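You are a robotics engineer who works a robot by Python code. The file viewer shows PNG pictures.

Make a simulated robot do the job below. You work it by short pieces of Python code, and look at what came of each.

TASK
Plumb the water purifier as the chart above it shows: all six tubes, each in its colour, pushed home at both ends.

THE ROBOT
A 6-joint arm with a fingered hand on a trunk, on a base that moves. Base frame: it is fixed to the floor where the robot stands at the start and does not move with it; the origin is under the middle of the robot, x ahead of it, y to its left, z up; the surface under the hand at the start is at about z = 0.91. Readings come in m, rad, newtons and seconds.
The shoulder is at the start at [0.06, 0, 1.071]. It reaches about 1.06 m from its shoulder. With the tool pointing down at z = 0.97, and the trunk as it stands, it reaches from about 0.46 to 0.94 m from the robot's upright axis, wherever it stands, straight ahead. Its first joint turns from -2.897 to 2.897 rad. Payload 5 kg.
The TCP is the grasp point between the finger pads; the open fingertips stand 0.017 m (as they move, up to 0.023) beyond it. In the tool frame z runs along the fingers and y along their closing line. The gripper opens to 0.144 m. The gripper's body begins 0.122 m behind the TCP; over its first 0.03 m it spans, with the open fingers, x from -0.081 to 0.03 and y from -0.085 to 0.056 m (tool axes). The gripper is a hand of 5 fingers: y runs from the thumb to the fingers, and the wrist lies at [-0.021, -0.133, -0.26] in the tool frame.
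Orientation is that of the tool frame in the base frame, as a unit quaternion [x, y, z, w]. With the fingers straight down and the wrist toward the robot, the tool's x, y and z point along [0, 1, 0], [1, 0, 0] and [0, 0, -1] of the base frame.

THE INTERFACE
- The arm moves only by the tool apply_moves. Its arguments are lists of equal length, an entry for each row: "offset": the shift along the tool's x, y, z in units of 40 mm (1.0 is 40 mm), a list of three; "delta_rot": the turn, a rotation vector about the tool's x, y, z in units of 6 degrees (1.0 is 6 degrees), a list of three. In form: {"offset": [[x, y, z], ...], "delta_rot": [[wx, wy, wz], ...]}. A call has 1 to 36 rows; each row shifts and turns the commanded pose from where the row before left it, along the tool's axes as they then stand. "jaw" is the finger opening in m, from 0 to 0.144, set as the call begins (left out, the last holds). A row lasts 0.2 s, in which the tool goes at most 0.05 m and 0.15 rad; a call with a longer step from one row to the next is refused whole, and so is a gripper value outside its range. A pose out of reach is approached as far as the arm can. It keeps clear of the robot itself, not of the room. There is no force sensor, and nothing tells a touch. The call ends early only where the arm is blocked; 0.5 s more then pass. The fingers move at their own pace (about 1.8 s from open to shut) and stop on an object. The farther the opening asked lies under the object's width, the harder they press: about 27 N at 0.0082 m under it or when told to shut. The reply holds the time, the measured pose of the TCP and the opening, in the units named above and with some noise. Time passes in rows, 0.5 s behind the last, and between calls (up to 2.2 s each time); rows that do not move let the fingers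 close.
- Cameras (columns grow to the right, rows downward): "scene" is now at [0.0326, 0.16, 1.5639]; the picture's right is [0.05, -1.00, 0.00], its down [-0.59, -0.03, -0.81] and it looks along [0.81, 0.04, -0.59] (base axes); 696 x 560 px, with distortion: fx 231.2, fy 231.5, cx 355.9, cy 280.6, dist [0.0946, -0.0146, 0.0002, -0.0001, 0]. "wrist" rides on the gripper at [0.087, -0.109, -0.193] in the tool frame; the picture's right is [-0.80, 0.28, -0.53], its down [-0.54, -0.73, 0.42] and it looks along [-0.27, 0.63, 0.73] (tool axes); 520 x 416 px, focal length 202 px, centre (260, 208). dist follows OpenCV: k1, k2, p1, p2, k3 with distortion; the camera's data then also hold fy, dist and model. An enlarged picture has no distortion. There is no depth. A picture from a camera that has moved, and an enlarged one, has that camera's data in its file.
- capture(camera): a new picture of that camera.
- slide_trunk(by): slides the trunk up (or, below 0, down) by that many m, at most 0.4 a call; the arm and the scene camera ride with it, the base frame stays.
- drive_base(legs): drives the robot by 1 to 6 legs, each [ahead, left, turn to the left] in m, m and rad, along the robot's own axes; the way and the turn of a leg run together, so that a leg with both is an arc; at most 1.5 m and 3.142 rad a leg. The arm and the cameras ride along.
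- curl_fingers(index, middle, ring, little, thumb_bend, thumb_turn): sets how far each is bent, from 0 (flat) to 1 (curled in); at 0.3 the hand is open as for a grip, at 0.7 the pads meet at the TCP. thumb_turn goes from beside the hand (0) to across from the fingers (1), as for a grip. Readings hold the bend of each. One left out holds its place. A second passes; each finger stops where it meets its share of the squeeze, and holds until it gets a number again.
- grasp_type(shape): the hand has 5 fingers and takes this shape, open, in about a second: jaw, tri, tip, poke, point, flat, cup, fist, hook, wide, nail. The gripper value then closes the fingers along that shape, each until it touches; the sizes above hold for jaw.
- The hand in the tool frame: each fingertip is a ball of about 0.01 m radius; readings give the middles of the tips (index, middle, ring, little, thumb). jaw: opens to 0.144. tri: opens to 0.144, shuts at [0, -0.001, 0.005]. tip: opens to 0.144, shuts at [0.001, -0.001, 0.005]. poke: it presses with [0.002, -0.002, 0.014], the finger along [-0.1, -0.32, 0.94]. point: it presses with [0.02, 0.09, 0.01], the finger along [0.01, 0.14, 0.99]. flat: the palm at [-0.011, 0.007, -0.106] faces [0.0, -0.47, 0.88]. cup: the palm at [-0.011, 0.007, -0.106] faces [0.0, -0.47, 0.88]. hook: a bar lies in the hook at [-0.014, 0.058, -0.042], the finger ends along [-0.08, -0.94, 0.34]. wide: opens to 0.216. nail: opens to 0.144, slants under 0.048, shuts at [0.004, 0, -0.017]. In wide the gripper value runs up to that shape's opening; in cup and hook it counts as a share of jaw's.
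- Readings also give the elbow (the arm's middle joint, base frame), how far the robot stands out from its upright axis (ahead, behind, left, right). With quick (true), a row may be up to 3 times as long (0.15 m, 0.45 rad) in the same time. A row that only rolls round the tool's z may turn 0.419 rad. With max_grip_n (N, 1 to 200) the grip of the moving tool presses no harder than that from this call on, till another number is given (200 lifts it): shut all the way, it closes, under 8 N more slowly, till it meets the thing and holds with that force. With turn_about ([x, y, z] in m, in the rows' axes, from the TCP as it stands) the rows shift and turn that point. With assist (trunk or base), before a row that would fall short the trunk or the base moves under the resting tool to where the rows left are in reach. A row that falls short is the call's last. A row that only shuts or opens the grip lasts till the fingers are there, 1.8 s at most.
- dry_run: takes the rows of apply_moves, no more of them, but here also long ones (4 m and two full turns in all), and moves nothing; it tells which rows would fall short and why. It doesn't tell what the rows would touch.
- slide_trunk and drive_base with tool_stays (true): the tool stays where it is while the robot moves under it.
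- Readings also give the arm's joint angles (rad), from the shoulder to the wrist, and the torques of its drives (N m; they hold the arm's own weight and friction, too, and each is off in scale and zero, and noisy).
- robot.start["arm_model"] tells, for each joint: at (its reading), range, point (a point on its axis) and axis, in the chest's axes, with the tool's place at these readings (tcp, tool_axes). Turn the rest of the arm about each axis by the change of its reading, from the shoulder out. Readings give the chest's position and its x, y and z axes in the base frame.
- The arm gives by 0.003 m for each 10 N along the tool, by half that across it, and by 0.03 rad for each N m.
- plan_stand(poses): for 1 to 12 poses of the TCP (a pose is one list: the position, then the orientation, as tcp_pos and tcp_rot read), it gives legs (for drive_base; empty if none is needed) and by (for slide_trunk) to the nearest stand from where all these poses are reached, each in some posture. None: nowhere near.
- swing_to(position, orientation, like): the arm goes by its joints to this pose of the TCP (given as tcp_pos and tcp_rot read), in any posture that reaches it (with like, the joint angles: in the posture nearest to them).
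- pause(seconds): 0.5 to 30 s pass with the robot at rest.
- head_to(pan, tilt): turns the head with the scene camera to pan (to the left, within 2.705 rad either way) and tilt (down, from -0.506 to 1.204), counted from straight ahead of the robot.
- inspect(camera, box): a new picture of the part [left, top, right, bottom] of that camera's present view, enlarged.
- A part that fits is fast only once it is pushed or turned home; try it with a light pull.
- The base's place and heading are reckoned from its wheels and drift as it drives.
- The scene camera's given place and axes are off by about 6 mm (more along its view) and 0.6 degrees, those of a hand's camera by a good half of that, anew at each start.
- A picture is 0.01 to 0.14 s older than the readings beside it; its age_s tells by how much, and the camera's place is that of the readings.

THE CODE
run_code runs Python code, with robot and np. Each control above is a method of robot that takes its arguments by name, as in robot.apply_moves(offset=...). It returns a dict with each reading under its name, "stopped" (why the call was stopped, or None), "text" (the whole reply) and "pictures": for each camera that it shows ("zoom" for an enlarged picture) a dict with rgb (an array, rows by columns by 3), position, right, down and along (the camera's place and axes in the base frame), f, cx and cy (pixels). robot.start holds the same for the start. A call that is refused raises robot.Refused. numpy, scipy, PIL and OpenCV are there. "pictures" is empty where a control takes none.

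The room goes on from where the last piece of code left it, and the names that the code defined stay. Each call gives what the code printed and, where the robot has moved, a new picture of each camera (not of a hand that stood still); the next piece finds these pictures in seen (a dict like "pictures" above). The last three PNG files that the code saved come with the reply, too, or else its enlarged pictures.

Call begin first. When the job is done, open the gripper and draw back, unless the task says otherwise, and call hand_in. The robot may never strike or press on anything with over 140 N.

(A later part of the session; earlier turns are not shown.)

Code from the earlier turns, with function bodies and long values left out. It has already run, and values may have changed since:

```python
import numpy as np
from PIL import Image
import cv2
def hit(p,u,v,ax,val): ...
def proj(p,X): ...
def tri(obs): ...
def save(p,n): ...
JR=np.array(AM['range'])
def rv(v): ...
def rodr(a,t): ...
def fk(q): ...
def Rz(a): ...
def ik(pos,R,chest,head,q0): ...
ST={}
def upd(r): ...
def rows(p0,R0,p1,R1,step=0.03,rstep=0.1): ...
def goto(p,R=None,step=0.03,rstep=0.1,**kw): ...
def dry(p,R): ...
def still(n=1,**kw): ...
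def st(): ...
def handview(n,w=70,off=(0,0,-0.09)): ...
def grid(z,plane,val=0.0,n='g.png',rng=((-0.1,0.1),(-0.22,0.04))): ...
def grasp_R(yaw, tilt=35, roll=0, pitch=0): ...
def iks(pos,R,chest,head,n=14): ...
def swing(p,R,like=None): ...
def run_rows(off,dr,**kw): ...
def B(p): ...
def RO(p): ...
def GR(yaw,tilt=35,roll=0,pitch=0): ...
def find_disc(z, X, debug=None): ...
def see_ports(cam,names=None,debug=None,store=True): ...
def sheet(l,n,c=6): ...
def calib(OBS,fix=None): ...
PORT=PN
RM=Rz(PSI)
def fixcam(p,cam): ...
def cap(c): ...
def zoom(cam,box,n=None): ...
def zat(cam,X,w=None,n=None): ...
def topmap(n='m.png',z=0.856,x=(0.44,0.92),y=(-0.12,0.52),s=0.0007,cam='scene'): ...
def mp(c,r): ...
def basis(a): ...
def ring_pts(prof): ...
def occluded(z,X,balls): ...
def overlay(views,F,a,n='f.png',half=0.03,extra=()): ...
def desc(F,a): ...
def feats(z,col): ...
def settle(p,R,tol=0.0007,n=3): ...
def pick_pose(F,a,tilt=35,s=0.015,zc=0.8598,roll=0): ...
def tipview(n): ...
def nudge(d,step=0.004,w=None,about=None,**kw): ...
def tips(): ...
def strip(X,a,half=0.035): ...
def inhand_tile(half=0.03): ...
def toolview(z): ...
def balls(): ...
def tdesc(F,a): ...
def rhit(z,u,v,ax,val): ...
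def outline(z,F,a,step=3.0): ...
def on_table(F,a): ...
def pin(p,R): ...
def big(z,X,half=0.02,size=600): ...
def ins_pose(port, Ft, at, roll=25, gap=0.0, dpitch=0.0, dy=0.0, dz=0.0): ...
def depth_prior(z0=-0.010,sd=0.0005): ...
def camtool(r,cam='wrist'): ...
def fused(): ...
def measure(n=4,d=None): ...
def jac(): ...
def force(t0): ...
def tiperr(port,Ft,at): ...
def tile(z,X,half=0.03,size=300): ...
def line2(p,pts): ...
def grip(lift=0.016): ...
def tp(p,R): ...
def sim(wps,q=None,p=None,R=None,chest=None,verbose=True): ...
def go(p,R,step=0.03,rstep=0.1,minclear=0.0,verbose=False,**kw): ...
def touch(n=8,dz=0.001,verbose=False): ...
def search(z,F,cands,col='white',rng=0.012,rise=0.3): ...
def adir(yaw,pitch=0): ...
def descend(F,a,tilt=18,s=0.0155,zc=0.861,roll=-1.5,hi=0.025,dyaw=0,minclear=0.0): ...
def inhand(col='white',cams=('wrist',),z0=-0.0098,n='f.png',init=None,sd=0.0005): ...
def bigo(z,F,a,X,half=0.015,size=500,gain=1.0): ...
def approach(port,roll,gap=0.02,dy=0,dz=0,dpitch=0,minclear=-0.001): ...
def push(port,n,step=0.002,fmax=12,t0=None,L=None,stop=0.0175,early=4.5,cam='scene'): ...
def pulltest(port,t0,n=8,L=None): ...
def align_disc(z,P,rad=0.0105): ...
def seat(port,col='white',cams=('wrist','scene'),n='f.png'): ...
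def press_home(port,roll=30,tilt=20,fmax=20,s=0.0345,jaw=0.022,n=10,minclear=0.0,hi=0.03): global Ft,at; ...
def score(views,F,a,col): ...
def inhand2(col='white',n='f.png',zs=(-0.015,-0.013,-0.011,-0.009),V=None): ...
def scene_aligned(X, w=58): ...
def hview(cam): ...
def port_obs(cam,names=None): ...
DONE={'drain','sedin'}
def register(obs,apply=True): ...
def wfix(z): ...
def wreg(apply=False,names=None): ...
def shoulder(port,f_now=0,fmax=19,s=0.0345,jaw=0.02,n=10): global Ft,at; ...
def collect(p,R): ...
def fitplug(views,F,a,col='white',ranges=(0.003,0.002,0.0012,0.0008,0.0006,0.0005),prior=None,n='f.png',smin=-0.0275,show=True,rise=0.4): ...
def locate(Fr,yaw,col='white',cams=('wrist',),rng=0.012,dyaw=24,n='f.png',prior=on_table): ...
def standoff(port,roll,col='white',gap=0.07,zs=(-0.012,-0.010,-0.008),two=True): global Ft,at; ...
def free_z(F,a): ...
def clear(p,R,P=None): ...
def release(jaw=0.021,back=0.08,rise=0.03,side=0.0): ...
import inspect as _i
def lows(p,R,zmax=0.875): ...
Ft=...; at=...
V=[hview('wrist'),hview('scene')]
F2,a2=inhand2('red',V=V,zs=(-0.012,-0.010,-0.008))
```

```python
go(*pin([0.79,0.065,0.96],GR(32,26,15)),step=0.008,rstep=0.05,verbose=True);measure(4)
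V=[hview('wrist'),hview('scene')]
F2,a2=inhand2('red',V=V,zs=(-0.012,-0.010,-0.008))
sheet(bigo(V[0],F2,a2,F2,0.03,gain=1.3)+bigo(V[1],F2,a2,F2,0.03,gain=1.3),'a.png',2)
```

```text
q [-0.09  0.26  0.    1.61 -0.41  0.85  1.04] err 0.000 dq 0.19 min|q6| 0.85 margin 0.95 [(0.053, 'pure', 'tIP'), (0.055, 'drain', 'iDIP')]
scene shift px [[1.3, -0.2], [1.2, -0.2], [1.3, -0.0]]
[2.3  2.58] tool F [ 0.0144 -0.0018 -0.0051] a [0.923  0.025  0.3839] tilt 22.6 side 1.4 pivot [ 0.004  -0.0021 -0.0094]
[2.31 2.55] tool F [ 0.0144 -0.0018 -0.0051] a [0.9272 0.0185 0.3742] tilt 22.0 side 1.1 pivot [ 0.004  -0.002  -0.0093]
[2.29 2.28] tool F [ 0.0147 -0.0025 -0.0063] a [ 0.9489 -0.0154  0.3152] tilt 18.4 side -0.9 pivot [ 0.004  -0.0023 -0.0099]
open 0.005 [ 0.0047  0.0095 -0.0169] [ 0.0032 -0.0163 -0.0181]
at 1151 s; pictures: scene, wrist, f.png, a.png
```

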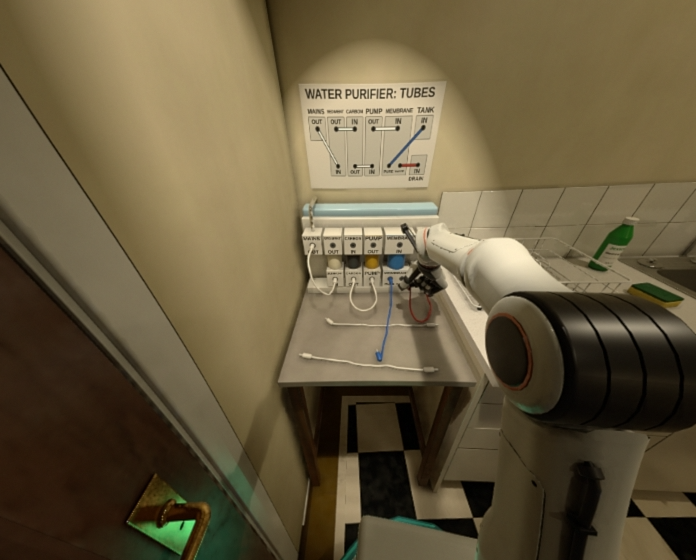

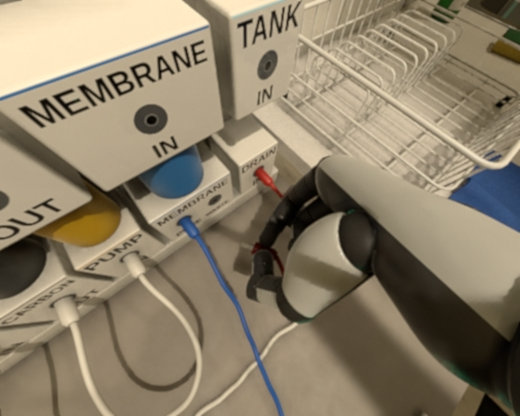

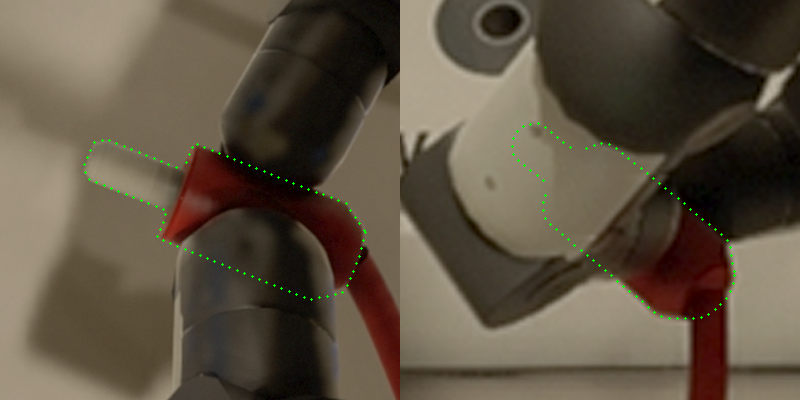

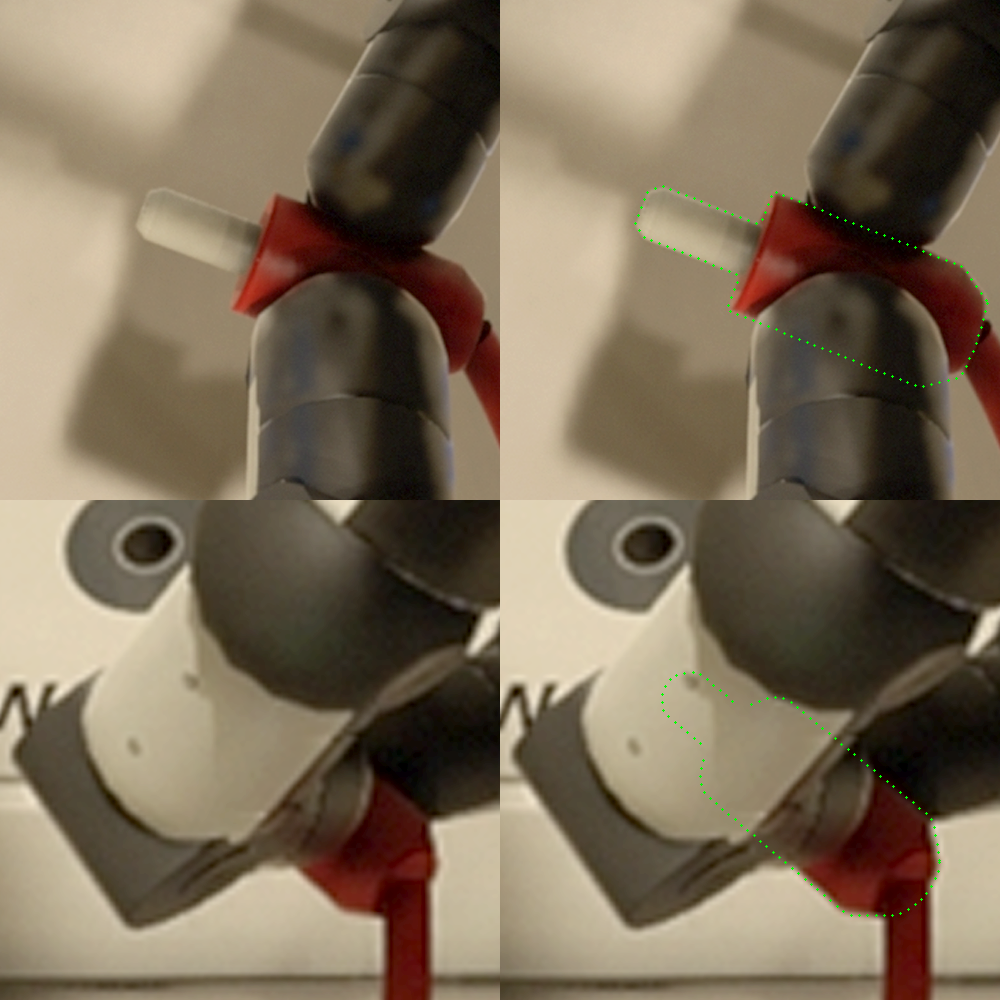

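```python
Ft,at=F2,a2
standoff('waste',19,'red',gap=0.05)
```

```text
q [-0.19  0.45  0.    1.39 -0.74  1.19  1.63] err 0.000 dq 0.13 min|q6| 0.89 margin 0.98 [(0.031, 'pure', 'tIP'), (0.032, 'drain', 'iPIP')]
scene shift px [[1.3, -0.4], [1.3, -0.3], [1.1, -0.2]]
tool F [ 0.0146 -0.002  -0.0049] a [0.9081 0.0515 0.4155] tilt 24.6 side 2.9 pivot [ 0.004  -0.0026 -0.0097] open 0.0035 [ 0.0056  0.011  -0.0158] [ 0.0032 -0.0163 -0.0181]
[2.56 2.54] tool F [ 0.0148 -0.0022 -0.0052] a [0.9312 0.0232 0.3637] tilt 21.3 side 1.3 pivot [ 0.004  -0.0025 -0.0094]
[2.58 2.51] tool F [ 0.0148 -0.0022 -0.0051] a [0.9319 0.0212 0.362 ] tilt 21.2 side 1.2 pivot [ 0.004  -0.0024 -0.0093]
[2.46 2.5 ] tool F [ 0.0149 -0.0028 -0.0063] a [ 0.9543 -0.0138  0.2985] tilt 17.4 side -0.8 pivot [ 0.004  -0.0027 -0.0097]
open 0.0035 [ 0.0056  0.011  -0.0158] [ 0.0032 -0.0163 -0.0181]
(array([-0.0363,  0.0007,  0.0011]), array([0.1569, 1.2256])) wrist only (array([-0.0364,  0.0005, -0.0002]), array([-0.3415, -2.3698]))
q [-0.19  0.63  0.    1.11 -0.75  1.32  1.52] err 0.000 dq 0.15 min|q6| 1.24 margin 1.08 [(0.004, 'drain', 'iPIP'), (0.005, 'blocks', 'itip')]
at 1159 s; pictures: scene, wrist, g.png, f.png, a.png
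```

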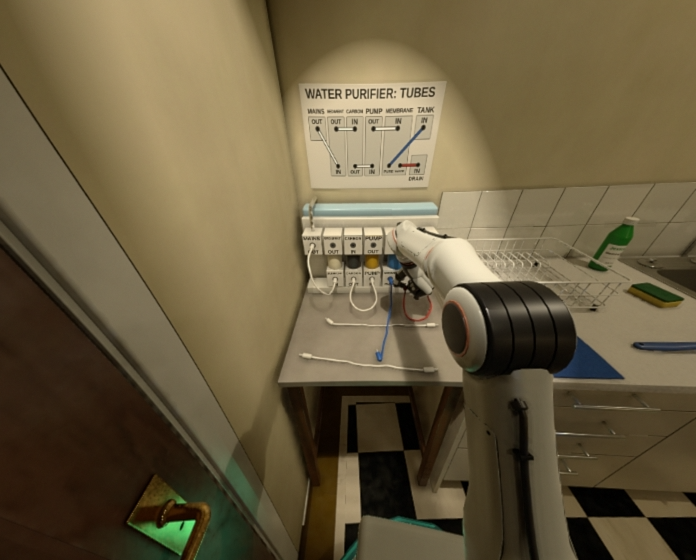

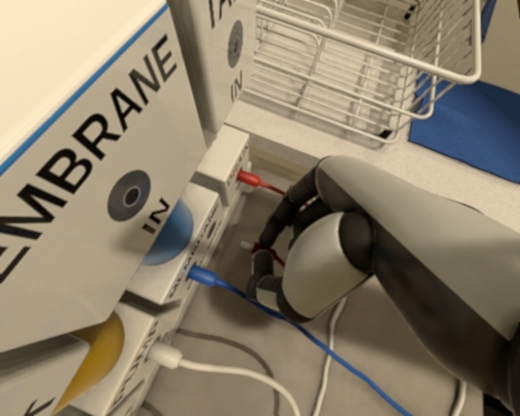

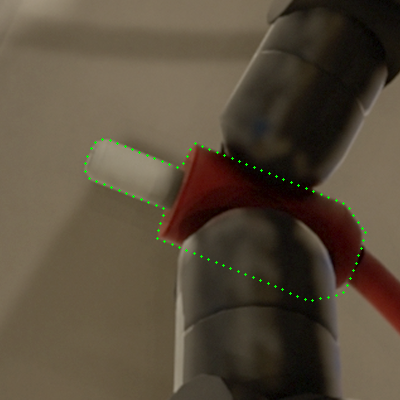

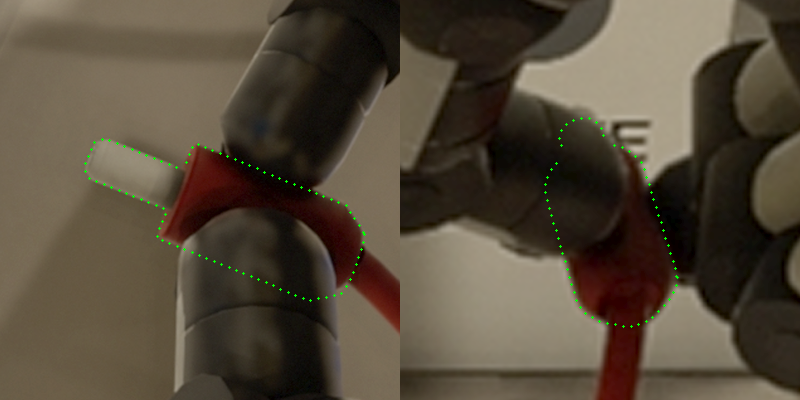

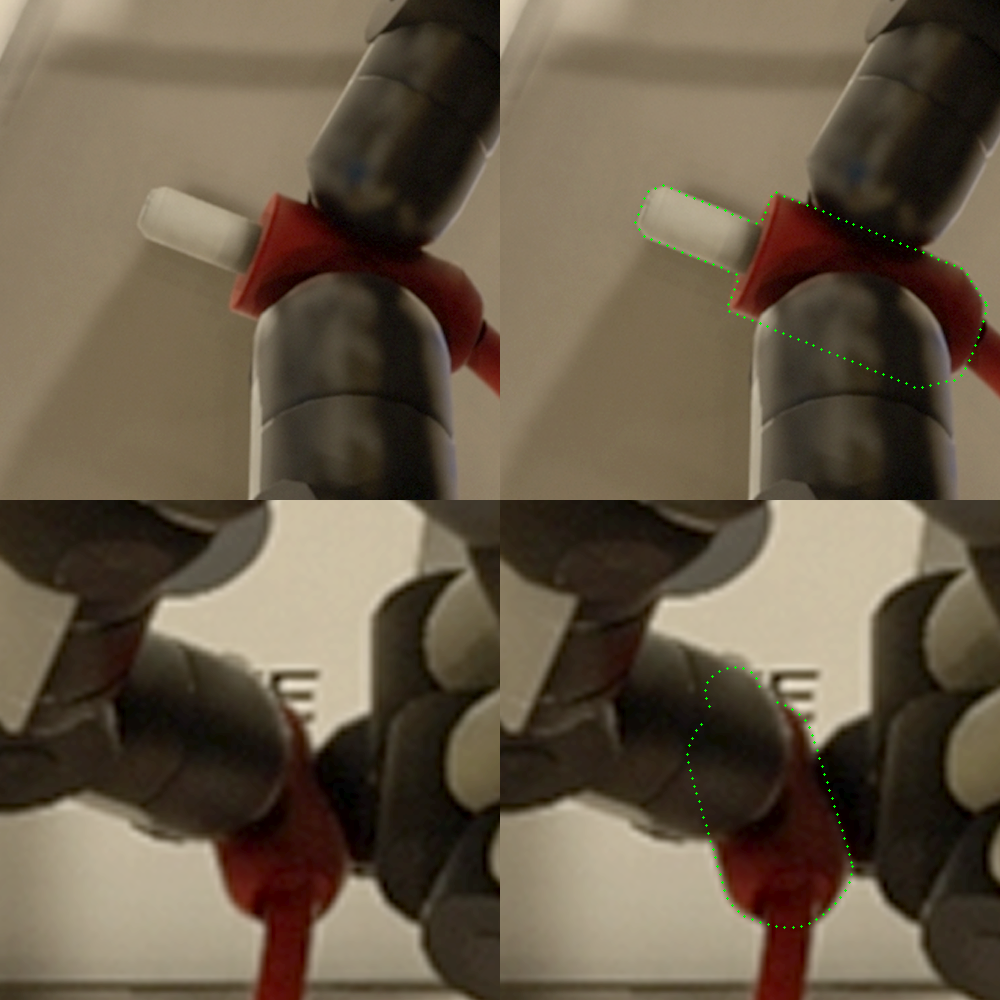

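```python
Ft=np.array([0.01495,-0.00265,-0.0061]);at=np.array([0.9435,0.004,0.331]);at/=np.linalg.norm(at)
t0=approach('waste',19,dpitch=-1)
L=[];e,f=push('waste',11,t0=t0,fmax=13,stop=0.0145,L=L);sheet(L,'a.png',5)
```

```text
before [-5.2  0.1 -0.2] [-0.4  1. ]
0 tip mm [-1.1 -0.9  1.3] F [-0.3 -0.   0.6] 0.0036 [ 0.0056  0.011  -0.0158] [ 0.0031 -0.0155 -0.0174]
1 tip mm [0.9 0.5 0.5] F [-0.1  0.1  0.6] 0.0036 [ 0.0056  0.011  -0.0158] [ 0.0031 -0.0155 -0.0174]
2 tip mm [ 2.2 -1.5 -0.1] F [-0.4  0.1  1.6] 0.0031 [ 0.0057  0.0108 -0.0154] [ 0.0031 -0.0155 -0.0174]
3 tip mm [ 4.6 -0.9  1.7] F [0.1 0.9 2.7] 0.0029 [ 0.0057  0.0108 -0.0154] [ 0.0024 -0.0155 -0.0181]
4 tip mm [ 4.9 -0.5  0.9] F [3.1 1.2 2.3] 0.0029 [ 0.0057  0.0108 -0.0154] [ 0.0024 -0.0155 -0.0181]
5 tip mm [ 7.7 -1.   0.6] F [2.1 0.9 1.3] 0.0029 [ 0.0057  0.0108 -0.0154] [ 0.0024 -0.0155 -0.0181]
6 tip mm [8.8 0.  0. ] F [4.1 1.1 2.8] 0.0027 [ 0.0057  0.0108 -0.0154] [ 0.0024 -0.0155 -0.0181]
7 tip mm [ 9.8 -0.4  1.4] F [ 7.7 -0.2  1.5] 0.0027 [ 0.0057  0.0108 -0.0154] [ 0.0024 -0.0155 -0.0181]
8 tip mm [11.1 -1.   1.2] F [8.9 0.3 1.8] 0.0025 [ 0.0057  0.0108 -0.0154] [ 0.0004 -0.0149 -0.0177]
9 tip mm [14.1 -0.1  1.3] F [11.2  0.7  2.4] 0.0032 [ 0.0057  0.0108 -0.0154] [ 0.0004 -0.0142 -0.0171]
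10 tip mm [16.6 -0.7  0.7] F [8.1 0.8 1.4] 0.0032 [ 0.0057  0.0108 -0.0154] [ 0.0009 -0.0154 -0.0179]
at 1176 s; pictures: scene, wrist, a.png
```

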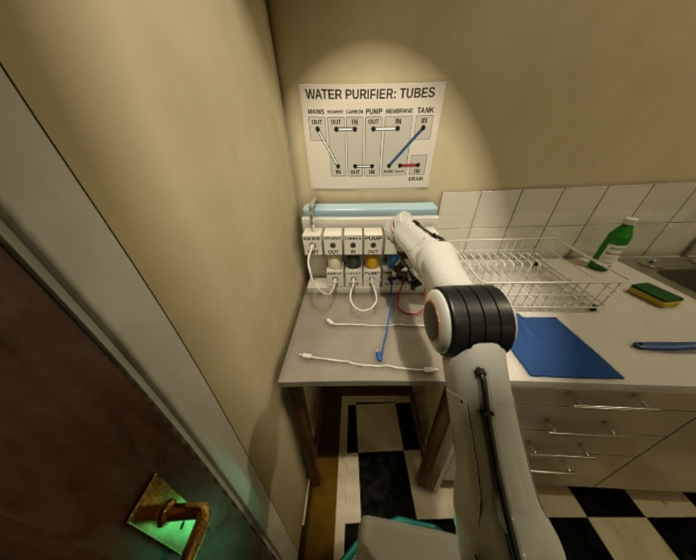

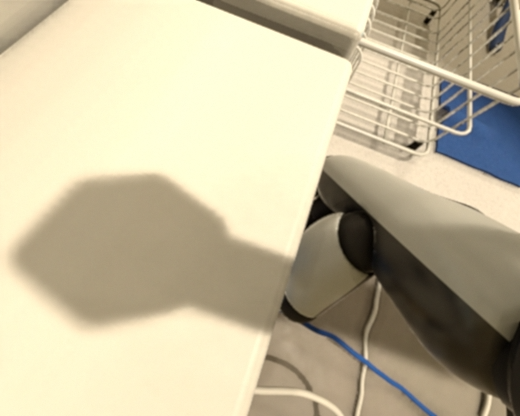

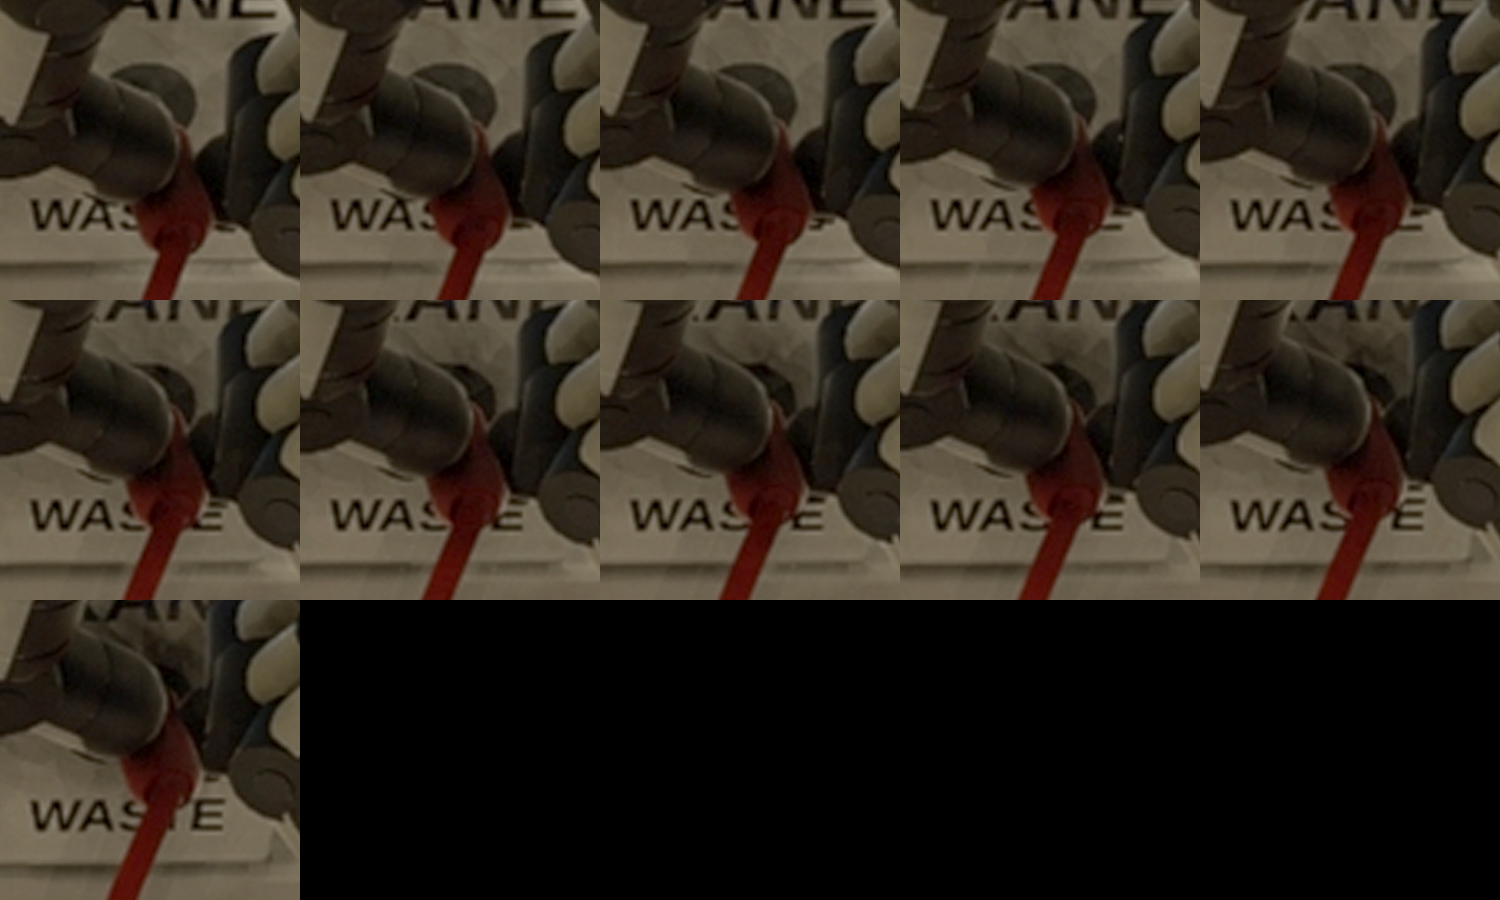

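```python
shoulder('waste',f[0],jaw=0.016)
release(jaw=0.019,back=0.08,rise=0.04)
go(*pin([0.74,0.06,1.0],GR(30,30,45)),verbose=True);measure(2)
print(seat('waste','red'))
DONE.add('waste')
```

```text
open 0.0172 [ 0.004   0.0192 -0.0162] [ 0.0034 -0.0205 -0.0185]
shut 0.0 [ 0.0052  0.0093 -0.0142] [ 0.0036 -0.0125 -0.0171] [ 0.4  0.3 -0.5]
0 tip mm [12.3  0.3  0.7] F [1.9 0.3 0.1] 0.0 [ 0.0052  0.0093 -0.0142] [ 0.0036 -0.0125 -0.0171]
1 tip mm [11.9 -0.6 -0.5] F [ 5.1 -0.3  0.5] 0.0 [ 0.0052  0.0093 -0.0142] [ 0.0036 -0.0125 -0.0171]
2 tip mm [13.2 -1.5 -0.7] F [ 8.3 -0.6  1. ] 0.0 [ 0.0052  0.0093 -0.0142] [ 0.0036 -0.0125 -0.0171]
3 tip mm [14.4 -0.9 -0.1] F [11.4 -0.3  1.3] 0.0 [ 0.0052  0.0093 -0.0142] [ 0.0036 -0.0125 -0.0171]
4 tip mm [15.7 -0.5  0.1] F [13.8 -0.7  1.5] 0.0 [ 0.0052  0.0093 -0.0142] [ 0.0018 -0.0114 -0.0172]
5 tip mm [15.2 -0.7  0. ] F [13.5 -0.4  1.4] 0.0 [ 0.0052  0.0093 -0.0142] [ 0.001  -0.0116 -0.0171]
6 tip mm [16.3 -1.1  1. ] F [16.   0.4  1.7] 0.0 [ 0.0052  0.0093 -0.0142] [-0.0003 -0.0123 -0.0173]
7 tip mm [17.4 -1.3  1.2] F [17.8  0.1 -0.4] 0.0 [ 0.0052  0.0093 -0.0142] [-0.0003 -0.0123 -0.0173]
8 tip mm [17.9 -2.3  1.5] F [20.6  1.5  0.3] 0.0 [ 0.0052  0.0093 -0.0142] [-0.0002 -0.0117 -0.0168]
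unloaded [ 5.3  2.1 -0.7]
released 0.0192 [ 0.0041  0.0209 -0.0149] [ 0.0033 -0.0207 -0.0178]
q [ 0.11  0.29  0.    1.49 -0.01  1.35  0.64] err 0.000 dq 0.14 min|q6| 1.23 margin 1.03 [(0.06, 'rack', 'palm'), (0.088, 'counter', 'lMCP')]
waste gap mm {'wrist': np.float64(0.4), 'scene': np.float64(1.3)}
[np.float64(0.4), np.float64(1.3)]
at 1203 s; pictures: scene, wrist, f.png
```

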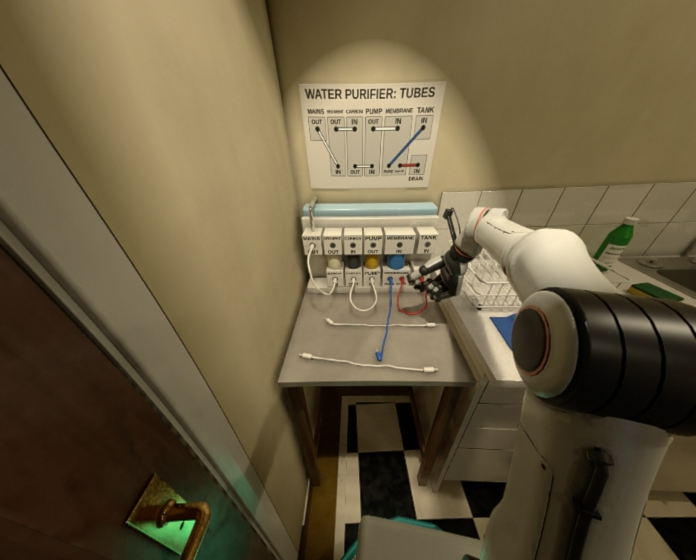

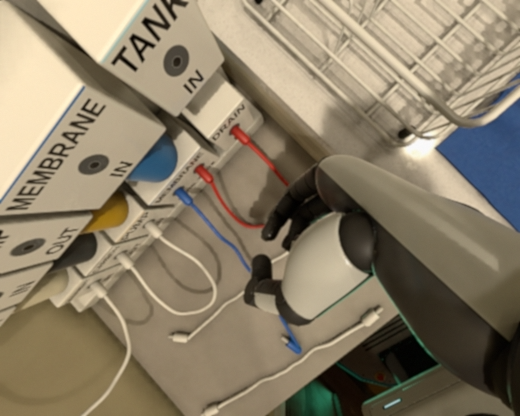

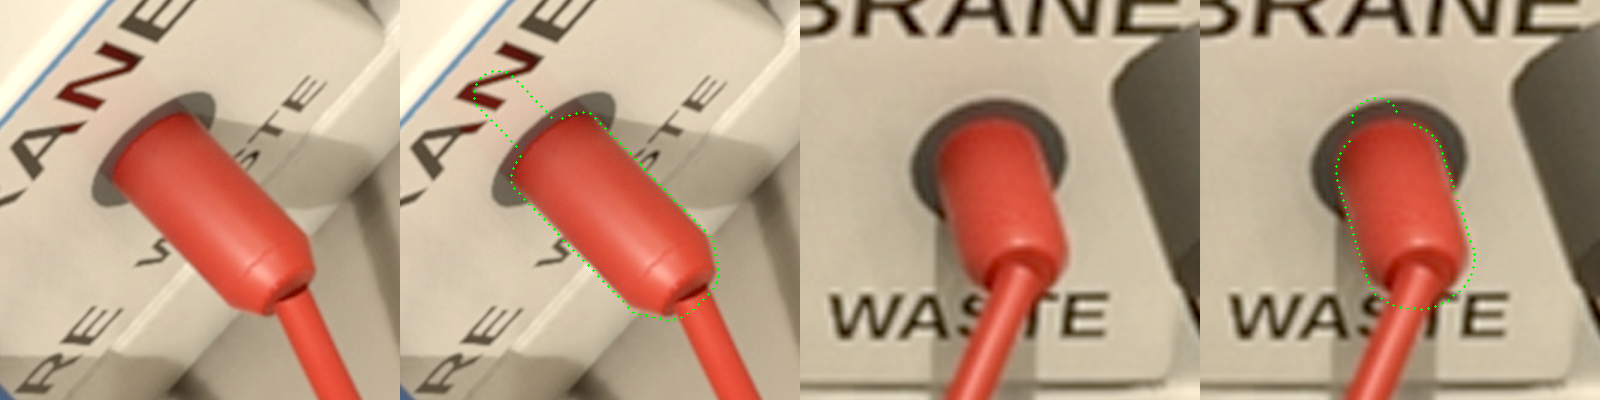

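```python
go(*pin([0.60,0.12,1.0],GR(80,20,0)),verbose=True)
go(*pin([0.585,0.13,0.93],GR(90,10,0)),verbose=True)
F,a=locate([0.579,0.190],10,'blue')
z=wfix(zat('wrist',B([0.57,0.19,0.853]),70,'b.png'))
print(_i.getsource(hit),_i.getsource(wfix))
def wmap(z,x,y,zz=0.852,s=0.0003,n='m.png'):
    xs=np.arange(x[1],x[0],-s);ys=np.arange(y[1],y[0],-s);Y,X=np.meshgrid(ys,xs);W=np.stack([X,Y,X*0+zz],-1).reshape(-1,3)@RM.T
    uv=proj(z,W).reshape(*X.shape,2).astype(np.float32);im=cv2.remap(z['rgb'],uv[...,0],uv[...,1],cv2.INTER_CUBIC)
    for a_ in np.arange(np.ceil(x[0]*50)/50,x[1],0.02):
        r_=int(round((x[1]-a_)/s));cv2.putText(im,'%.2f'%a_,(0,r_+4),0,0.4,(255,255,0),1)
        for b in np.arange(np.ceil(y[0]*50)/50,y[1],0.02):
            c_=int(round((y[1]-b)/s));cv2.circle(im,(c_,r_),1,(0,255,0),-1);cv2.putText(im,'%.2f'%b,(c_-14,im.shape[0]-3),0,0.4,(255,255,0),1)
    Image.fromarray(im).save(n)
z=wfix(zat('wrist',B([0.56,0.21,0.853]),110));wmap(z,(0.47,0.66),(0.10,0.34))
```

```text
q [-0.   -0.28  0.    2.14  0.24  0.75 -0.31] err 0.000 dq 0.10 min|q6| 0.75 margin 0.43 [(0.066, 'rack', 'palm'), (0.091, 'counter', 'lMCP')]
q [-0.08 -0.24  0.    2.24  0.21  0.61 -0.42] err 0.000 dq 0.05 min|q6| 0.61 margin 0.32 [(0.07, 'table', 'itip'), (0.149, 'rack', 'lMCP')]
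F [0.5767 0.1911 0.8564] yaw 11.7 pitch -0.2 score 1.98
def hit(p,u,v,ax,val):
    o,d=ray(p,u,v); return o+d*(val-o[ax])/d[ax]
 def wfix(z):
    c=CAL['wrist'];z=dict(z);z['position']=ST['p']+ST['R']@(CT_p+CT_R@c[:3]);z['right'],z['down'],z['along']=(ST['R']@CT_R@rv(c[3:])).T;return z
at 1209 s; pictures: scene, wrist, f.png, b.png, m.png
```

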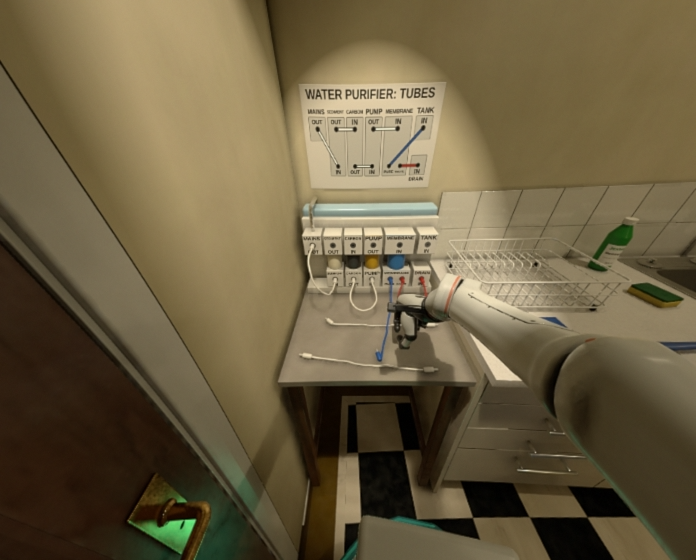

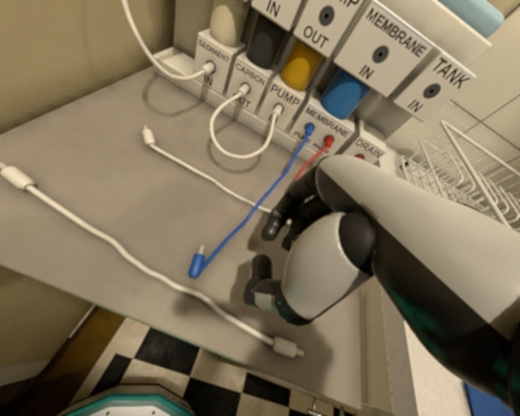

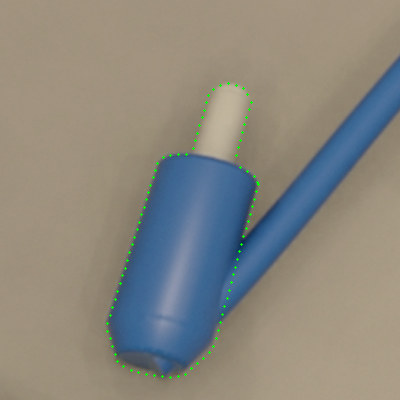

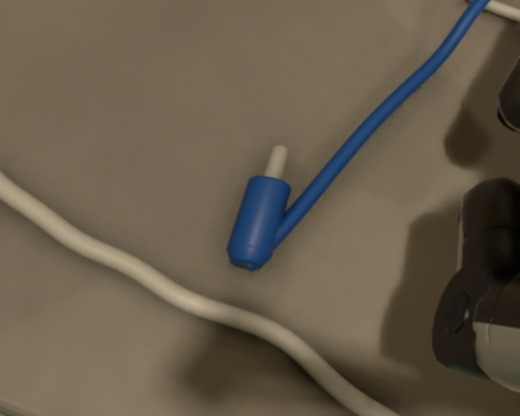

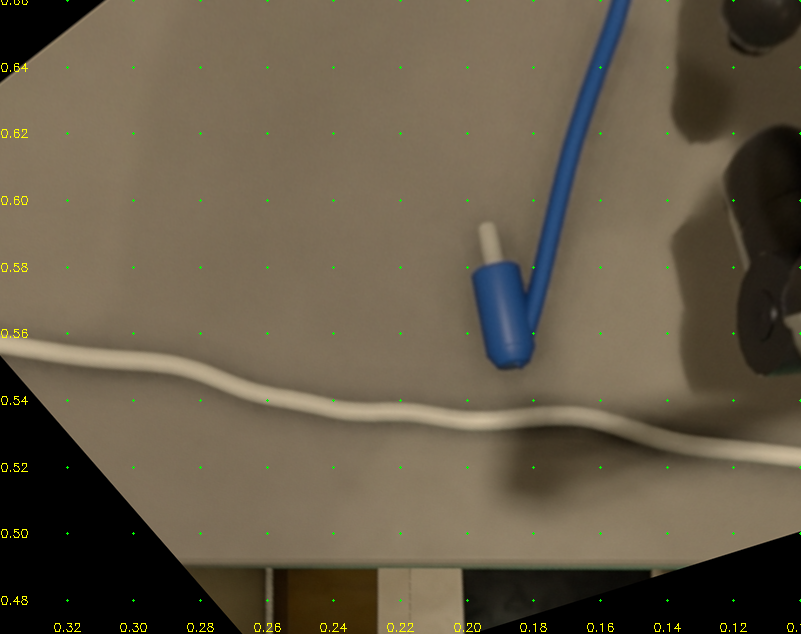

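```python
def nom(tilt):
    a=np.array([np.cos(np.radians(tilt)),0,np.sin(np.radians(tilt))]);return np.array([0.004,-0.002,-0.0098])+0.014*a,a
q0=np.array([-0.3,0.2,0,1.4,-0.6,1.3,1.7])
for port,roll in (('carbin',30),('sedout',20),('tank',35),('membin',30),('pumpout',22)):
  for tilt in (5,15):
    Fn,an=nom(tilt);p,R=ins_pose(port,Fn,an,roll,gap=-0.003)
    out=[]
    for dx in (0,0.06):
      for cz in (0.95,1.05,1.15):
        ch=ST['chest']+B([dx,0,0]);ch[2]=cz
        q,e,P=ik(p,R,ch,ST['head'],q0);out.append('%.2f/%.2f: e%.3f q4 %.2f q6 %.2f'%(dx,cz,e,q[3],q[5]))
    print(port,tilt,out,clear(p,R,P)[:3])
```

```text
carbin 5 ['0.00/0.95: e0.056 q4 0.21 q6 2.29', '0.00/1.05: e0.025 q4 0.21 q6 2.21', '0.00/1.15: e0.001 q4 0.21 q6 2.10', '0.06/0.95: e0.020 q4 0.21 q6 2.50', '0.06/1.05: e0.000 q4 0.66 q6 2.02', '0.06/1.15: e0.000 q4 0.96 q6 1.65'] [(0.0, 'blocks', 'iPIP'), (0.072, 'plate', 'tbase'), (0.091, 'back', 'cam')]
carbin 15 ['0.00/0.95: e0.027 q4 0.21 q6 2.19', '0.00/1.05: e0.000 q4 0.46 q6 1.93', '0.00/1.15: e0.000 q4 0.85 q6 1.53', '0.06/0.95: e0.000 q4 0.57 q6 2.08', '0.06/1.05: e0.000 q4 1.00 q6 1.65', '0.06/1.15: e0.000 q4 1.21 q6 1.35'] [(0.003, 'blocks', 'itip'), (0.078, 'plate', 'itip'), (0.102, 'mains', 'tIP')]
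sedout 5 ['0.00/0.95: e0.080 q4 0.21 q6 2.29', '0.00/1.05: e0.049 q4 0.21 q6 2.22', '0.00/1.15: e0.027 q4 0.21 q6 2.11', '0.06/0.95: e0.045 q4 0.21 q6 2.50', '0.06/1.05: e0.012 q4 0.21 q6 2.42', '0.06/1.15: e0.000 q4 0.62 q6 1.97'] [(0.001, 'blocks', 'iPIP'), (0.026, 'mains', 'tIP'), (0.044, 'wall', 'j6')]
sedout 15 ['0.00/0.95: e0.051 q4 0.21 q6 2.19', '0.00/1.05: e0.021 q4 0.21 q6 2.12', '0.00/1.15: e0.000 q4 0.34 q6 1.94', '0.06/0.95: e0.017 q4 0.21 q6 2.39', '0.06/1.05: e0.000 q4 0.68 q6 1.94', '0.06/1.15: e0.000 q4 0.97 q6 1.61'] [(0.003, 'blocks', 'itip'), (0.025, 'mains', 'tIP'), (0.04, 'wall', 'j6')]
tank 5 ['0.00/0.95: e0.051 q4 0.21 q6 2.26', '0.00/1.05: e0.019 q4 0.21 q6 2.18', '0.00/1.15: e0.000 q4 0.46 q6 1.88', '0.06/0.95: e0.014 q4 0.21 q6 2.47', '0.06/1.05: e0.000 q4 0.75 q6 1.91', '0.06/1.15: e0.000 q4 1.02 q6 1.57'] [(0.001, 'blocks', 'itip'), (0.059, 'rack', 'iPIP'), (0.071, 'plate', 'tbase')]
tank 15 ['0.00/0.95: e0.020 q4 0.21 q6 2.16', '0.00/1.05: e0.000 q4 0.63 q6 1.77', '0.00/1.15: e0.000 q4 0.93 q6 1.42', '0.06/0.95: e0.000 q4 0.70 q6 1.94', '0.06/1.05: e0.000 q4 1.07 q6 1.54', '0.06/1.15: e0.000 q4 1.28 q6 1.25'] [(0.003, 'blocks', 'itip'), (0.059, 'rack', 'iPIP'), (0.078, 'plate', 'itip')]
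membin 5 ['0.00/0.95: e0.044 q4 0.21 q6 2.30', '0.00/1.05: e0.012 q4 0.21 q6 2.22', '0.00/1.15: e0.000 q4 0.63 q6 1.79', '0.06/0.95: e0.006 q4 0.21 q6 2.52', '0.06/1.05: e0.000 q4 0.84 q6 1.87', '0.06/1.15: e0.000 q4 1.10 q6 1.54'] [(-0.0, 'blocks', 'iPIP'), (0.072, 'plate', 'tbase'), (0.091, 'back', 'cam')]
membin 15 ['0.00/0.95: e0.013 q4 0.21 q6 2.20', '0.00/1.05: e0.000 q4 0.74 q6 1.72', '0.00/1.15: e0.000 q4 1.01 q6 1.39', '0.06/0.95: e0.000 q4 0.79 q6 1.90', '0.06/1.05: e0.000 q4 1.14 q6 1.53', '0.06/1.15: e0.000 q4 1.33 q6 1.24'] [(0.002, 'blocks', 'itip'), (0.077, 'plate', 'itip'), (0.102, 'tank', 'itip')]
pumpout 5 ['0.00/0.95: e0.051 q4 0.21 q6 2.33', '0.00/1.05: e0.019 q4 0.21 q6 2.25', '0.00/1.15: e0.000 q4 0.45 q6 1.97', '0.06/0.95: e0.014 q4 0.21 q6 2.55', '0.06/1.05: e0.000 q4 0.74 q6 2.00', '0.06/1.15: e0.000 q4 1.02 q6 1.65'] [(0.0, 'blocks', 'iPIP'), (0.073, 'plate', 'tbase'), (0.091, 'back', 'cam')]
pumpout 15 ['0.00/0.95: e0.021 q4 0.21 q6 2.22', '0.00/1.05: e0.000 q4 0.60 q6 1.86', '0.00/1.15: e0.000 q4 0.92 q6 1.52', '0.06/0.95: e0.000 q4 0.68 q6 2.03', '0.06/1.05: e0.000 q4 1.06 q6 1.64', '0.06/1.15: e0.000 q4 1.26 q6 1.36'] [(0.003, 'blocks', 'itip'), (0.078, 'plate', 'itip'), (0.103, 'tank', 'itip')]
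at 1209 s; pictures: none, as the robot has not moved
```

```python
for cz in (0.95,1.05,1.13):
    ch=ST['chest']+B([0.07,0,0]);ch[2]=cz
    print('chest',cz)
    for nm,w,q_ in (('t6',pin([0.574,0.403,0.862],GR(84,18,-1.5)),[-0.6,0,0,2.1,0.3,0.4,-0.1]),('tail',pin([0.65,0.266,0.862],GR(180,15,-1.5)),[0,0.3,0,1.8,1.3,1.1,-2.2]),('tail150',pin([0.65,0.266,0.862],GR(150,15,-1.5)),[0,0.3,0,1.8,1.3,1.1,-1.8]),('blue',pin([0.55,0.2,0.862],GR(90,18,-1.5)),[0,0,0,2.2,0.6,0.5,-0.8]),('t4',pin([0.715,0.35,0.862],GR(45,18,-1.5)),[-0.5,0.2,0,1.9,-0.8,0.5,1.4]),('hang',pin([0.62,0.27,1.245],GR(0,45,30)),[-0.7,-0.04,0,1.36,-1.12,1.81,2.15])):
        q,e,P=ik(*w,ch,ST['head'],np.array(q_,float));print('  ',nm,q.round(2),'e %.3f'%e,clear(*w,P)[:2])
print(JR)
```

```text
chest 0.95
   t6 [-0.9  -0.13  0.    2.37 -1.08  0.45  1.67] e 0.000 [(0.002, 'table', 'tIP'), (0.023, 'wall', 'cam')]
   tail [-0.22  0.43  0.    1.66  0.24  1.59 -2.16] e 0.000 [(0.002, 'table', 'tIP'), (0.095, 'blocks', 'j6')]
   tail150 [-0.18  0.22  0.    1.95  0.56  1.15 -1.75] e 0.000 [(0.002, 'table', 'tIP'), (0.093, 'carbout', 'lMCP')]
   blue [-0.21 -0.41  0.    2.57  0.47  0.45 -0.43] e 0.021 [(0.002, 'table', 'tIP'), (0.19, 'counter', 'lMCP')]
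   t4 [-0.81  0.21  0.    1.98 -1.2   0.95  1.94] e 0.000 [(0.002, 'table', 'tIP'), (0.012, 'wall', 'cam')]
   hang [-0.87 -0.26  0.    1.57 -1.16  1.83  2.1 ] e 0.000 [(0.117, 'wall', 'j6'), (0.286, 'blocks', 'iDIP')]
chest 1.05
   t6 [-0.9   0.1   0.    2.44 -1.88  0.37  2.55] e 0.000 [(0.002, 'table', 'tIP'), (0.023, 'wall', 'cam')]
   tail [-0.22  0.57  0.    1.72  0.36  1.4  -2.23] e 0.000 [(0.002, 'table', 'tIP'), (0.095, 'blocks', 'j6')]
   tail150 [-0.18  0.39  0.    2.01  0.75  0.99 -1.93] e 0.000 [(0.002, 'table', 'tIP'), (0.093, 'carbout', 'lMCP')]
   blue [-0.19 -0.07  0.    2.57  1.31  0.27 -1.25] e 0.046 [(0.002, 'table', 'tIP'), (0.19, 'counter', 'lMCP')]
   t4 [-0.81  0.38  0.    2.04 -1.37  0.81  2.27] e 0.000 [(0.002, 'table', 'tIP'), (0.012, 'wall', 'cam')]
   hang [-0.87 -0.33  0.    1.88 -1.07  1.57  2.35] e 0.000 [(0.117, 'wall', 'j6'), (0.286, 'blocks', 'iDIP')]
chest 1.13
   t6 [-0.9   0.34  0.    2.43  0.96 -0.5   0.2 ] e 0.000 [(0.002, 'table', 'tIP'), (0.023, 'wall', 'cam')]
   tail [-0.22  0.71  0.    1.72  0.45  1.28 -2.29] e 0.000 [(0.002, 'table', 'tIP'), (0.095, 'blocks', 'j6')]
   tail150 [-0.18  0.56  0.    2.01  0.92  0.9  -2.11] e 0.000 [(0.002, 'table', 'tIP'), (0.093, 'carbout', 'lMCP')]
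   blue [-0.18  0.25  0.    2.57  2.26  0.43 -2.33] e 0.047 [(0.002, 'table', 'tIP'), (0.19, 'counter', 'lMCP')]
   t4 [-0.81  0.55  0.    2.03 -1.56  0.75  2.55] e 0.000 [(0.002, 'table', 'tIP'), (0.012, 'wall', 'cam')]
   hang [-0.87 -0.33  0.    2.08 -1.03  1.37  2.55] e 0.000 [(0.117, 'wall', 'j6'), (0.286, 'blocks', 'iDIP')]
[[-2.8623  2.8623]
 [-1.4661  2.0595]
 [ 0.      0.    ]
 [ 0.0349  2.5656]
 [-2.8623  2.8623]
 [-2.8623  2.8623]
 [-3.002   3.002 ]]
at 1209 s; pictures: none, as the robot has not moved
```

```python
print({k:v for k,v in ST['r'].items() if k not in('text','pictures')})
go(*pin([0.62,0.13,1.02],GR(70,25,10)),verbose=True)
r=upd(robot.drive_base(legs=[[0.064,0.011,0]]));print(r['robot x, y, heading'],r['stopped']);st()
r=upd(robot.slide_trunk(by=0.18));st()
```

```text
{'stopped': None, 'time_s': 1209.2, 'tcp_pos': [0.564, 0.2136, 0.9129], 'tcp_rot': [0.653, 0.752, 0.058, -0.067], 'opening': 0.0188, 'shape': 'nail', 'bend': [0.72, 0.93, 0.95, 0.96, 0.5, 1.0], 'fingertips': [[0.0034, 0.0199, -0.0149], [-0.0126, -0.0049, -0.0667], [-0.0343, -0.0101, -0.0779], [-0.0509, -0.0116, -0.0883], [0.0033, -0.0207, -0.0178]], 'joint angles': [-0.073, -0.234, 0.0, 2.236, 0.213, 0.606, -0.422], 'joint torques': [0.06, -19.42, 0.47, -20.46, 0.92, -1.44, 0.12], 'elbow': [0.0519, 0.0985, 1.3001], "joints allow a turn about the tool's z of": [0.0, 0.0], 'trunk travel left (down, up)': [-0.357, 0.233], 'robot x, y, heading': [0.0353, 0.1003, -0.001], 'stands out': [0.607, 0.319, 0.319, 0.319], 'chest position': [0.0375, 0.1012, 0.948], 'chest axes': [[1.0, 0.0024, -0.0004], [-0.0024, 1.0, -0.0005], [0.0004, 0.0005, 1.0]], 'head pan, tilt': [0.127, 0.6]}
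q [-0.03 -0.19  0.    1.98  0.07  0.92  0.02] err 0.000 dq 0.10 min|q6| 0.67 margin 0.38 [(0.088, 'table', 'itip'), (0.141, 'rack', 'lMCP')]
[0.1037, 0.1114, 0.001] None
p [0.6593 0.2334 1.0021] quat [0.766, 0.599, 0.113, -0.202] open 0.0188 q [-0.028 -0.187  0.     1.981  0.068  0.927  0.014] chest [0.1017 0.1133 0.9485] hd 0.001
p [0.6583 0.2329 1.1821] quat [0.766, 0.599, 0.113, -0.202] open 0.0188 q [-0.03  -0.188  0.     1.979  0.065  0.93   0.016] chest [0.1023 0.1139 1.1266] hd 0.001
at 1215 s; pictures: scene, wrist
```

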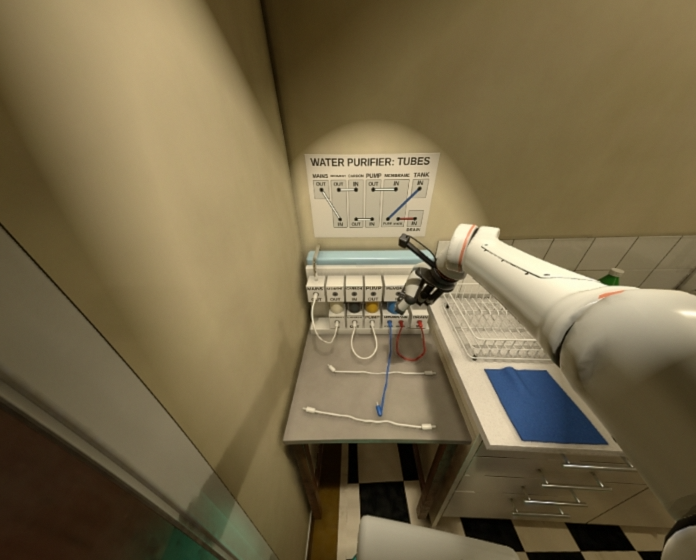

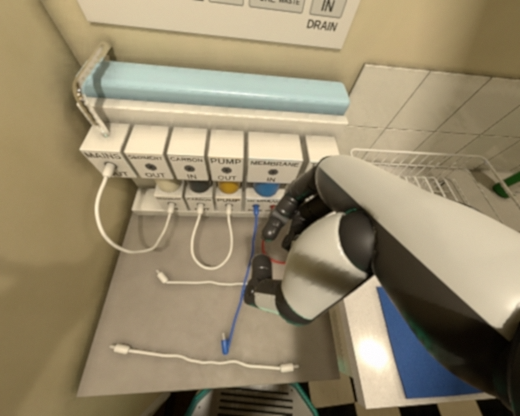

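```python
r=upd(robot.head_to(pan=0.13,tilt=0.8))
OB2=[]
collect(*pin([0.74,0.18,1.05],GR(45,35,15)))
collect(*pin([0.76,0.24,1.05],GR(10,28,28)))
collect(*pin([0.77,0.27,1.06],GR(0,20,22)))
x=register(OB2,False)
print({k:RO(v).round(4).tolist() for k,v in PORT.items()})
```

```text
[('sedout', [1.4, -1.8, 0.3]), ('carbin', [0.9, -1.6, 0.4]), ('pumpout', [0.5, -1.4, 0.6]), ('membin', [0.2, -1.1, 0.8]), ('tank', [-0.1, -0.8, 0.8])]
[('sedout', [2.1, -1.6, 0.7]), ('carbin', [1.5, -1.4, 0.9]), ('pumpout', [1.2, -0.9, 1.1]), ('membin', [1.0, -0.4, 1.0]), ('tank', [1.0, -0.0, 0.7])]
[('sedout', [2.4, -1.4, 0.9]), ('carbin', [1.8, -1.2, 1.0]), ('pumpout', [1.5, -0.7, 1.1]), ('membin', [1.1, -0.3, 0.8]), ('tank', [0.9, 0.0, 0.4])]
register ['sedout', 'carbin', 'pumpout', 'membin', 'tank', 'sedout', 'carbin', 'pumpout', 'membin', 'tank', 'sedout', 'carbin', 'pumpout', 'membin', 'tank'] [ 1.8  -1.29 -3.42] rms mm 0.28
{'mains': [0.8901, 0.4159, 1.0749], 'sedout': [0.8905, 0.3411, 1.0748], 'carbin': [0.891, 0.2662, 1.0747], 'pumpout': [0.8909, 0.1911, 1.0749], 'membin': [0.8911, 0.0928, 1.075], 'tank': [0.8911, -0.0095, 1.0752], 'sedin': [0.8907, 0.3406, 0.9247], 'carbout': [0.8904, 0.2656, 0.925], 'pumpin': [0.8906, 0.1906, 0.9251], 'pure': [0.8906, 0.1166, 0.9251], 'waste': [0.89, 0.0687, 0.9256], 'drain': [0.891, -0.0098, 0.925]}
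at 1237 s; pictures: scene, wrist, 3310_zoom.png, 3312_zoom.png, 3314_zoom.png
```

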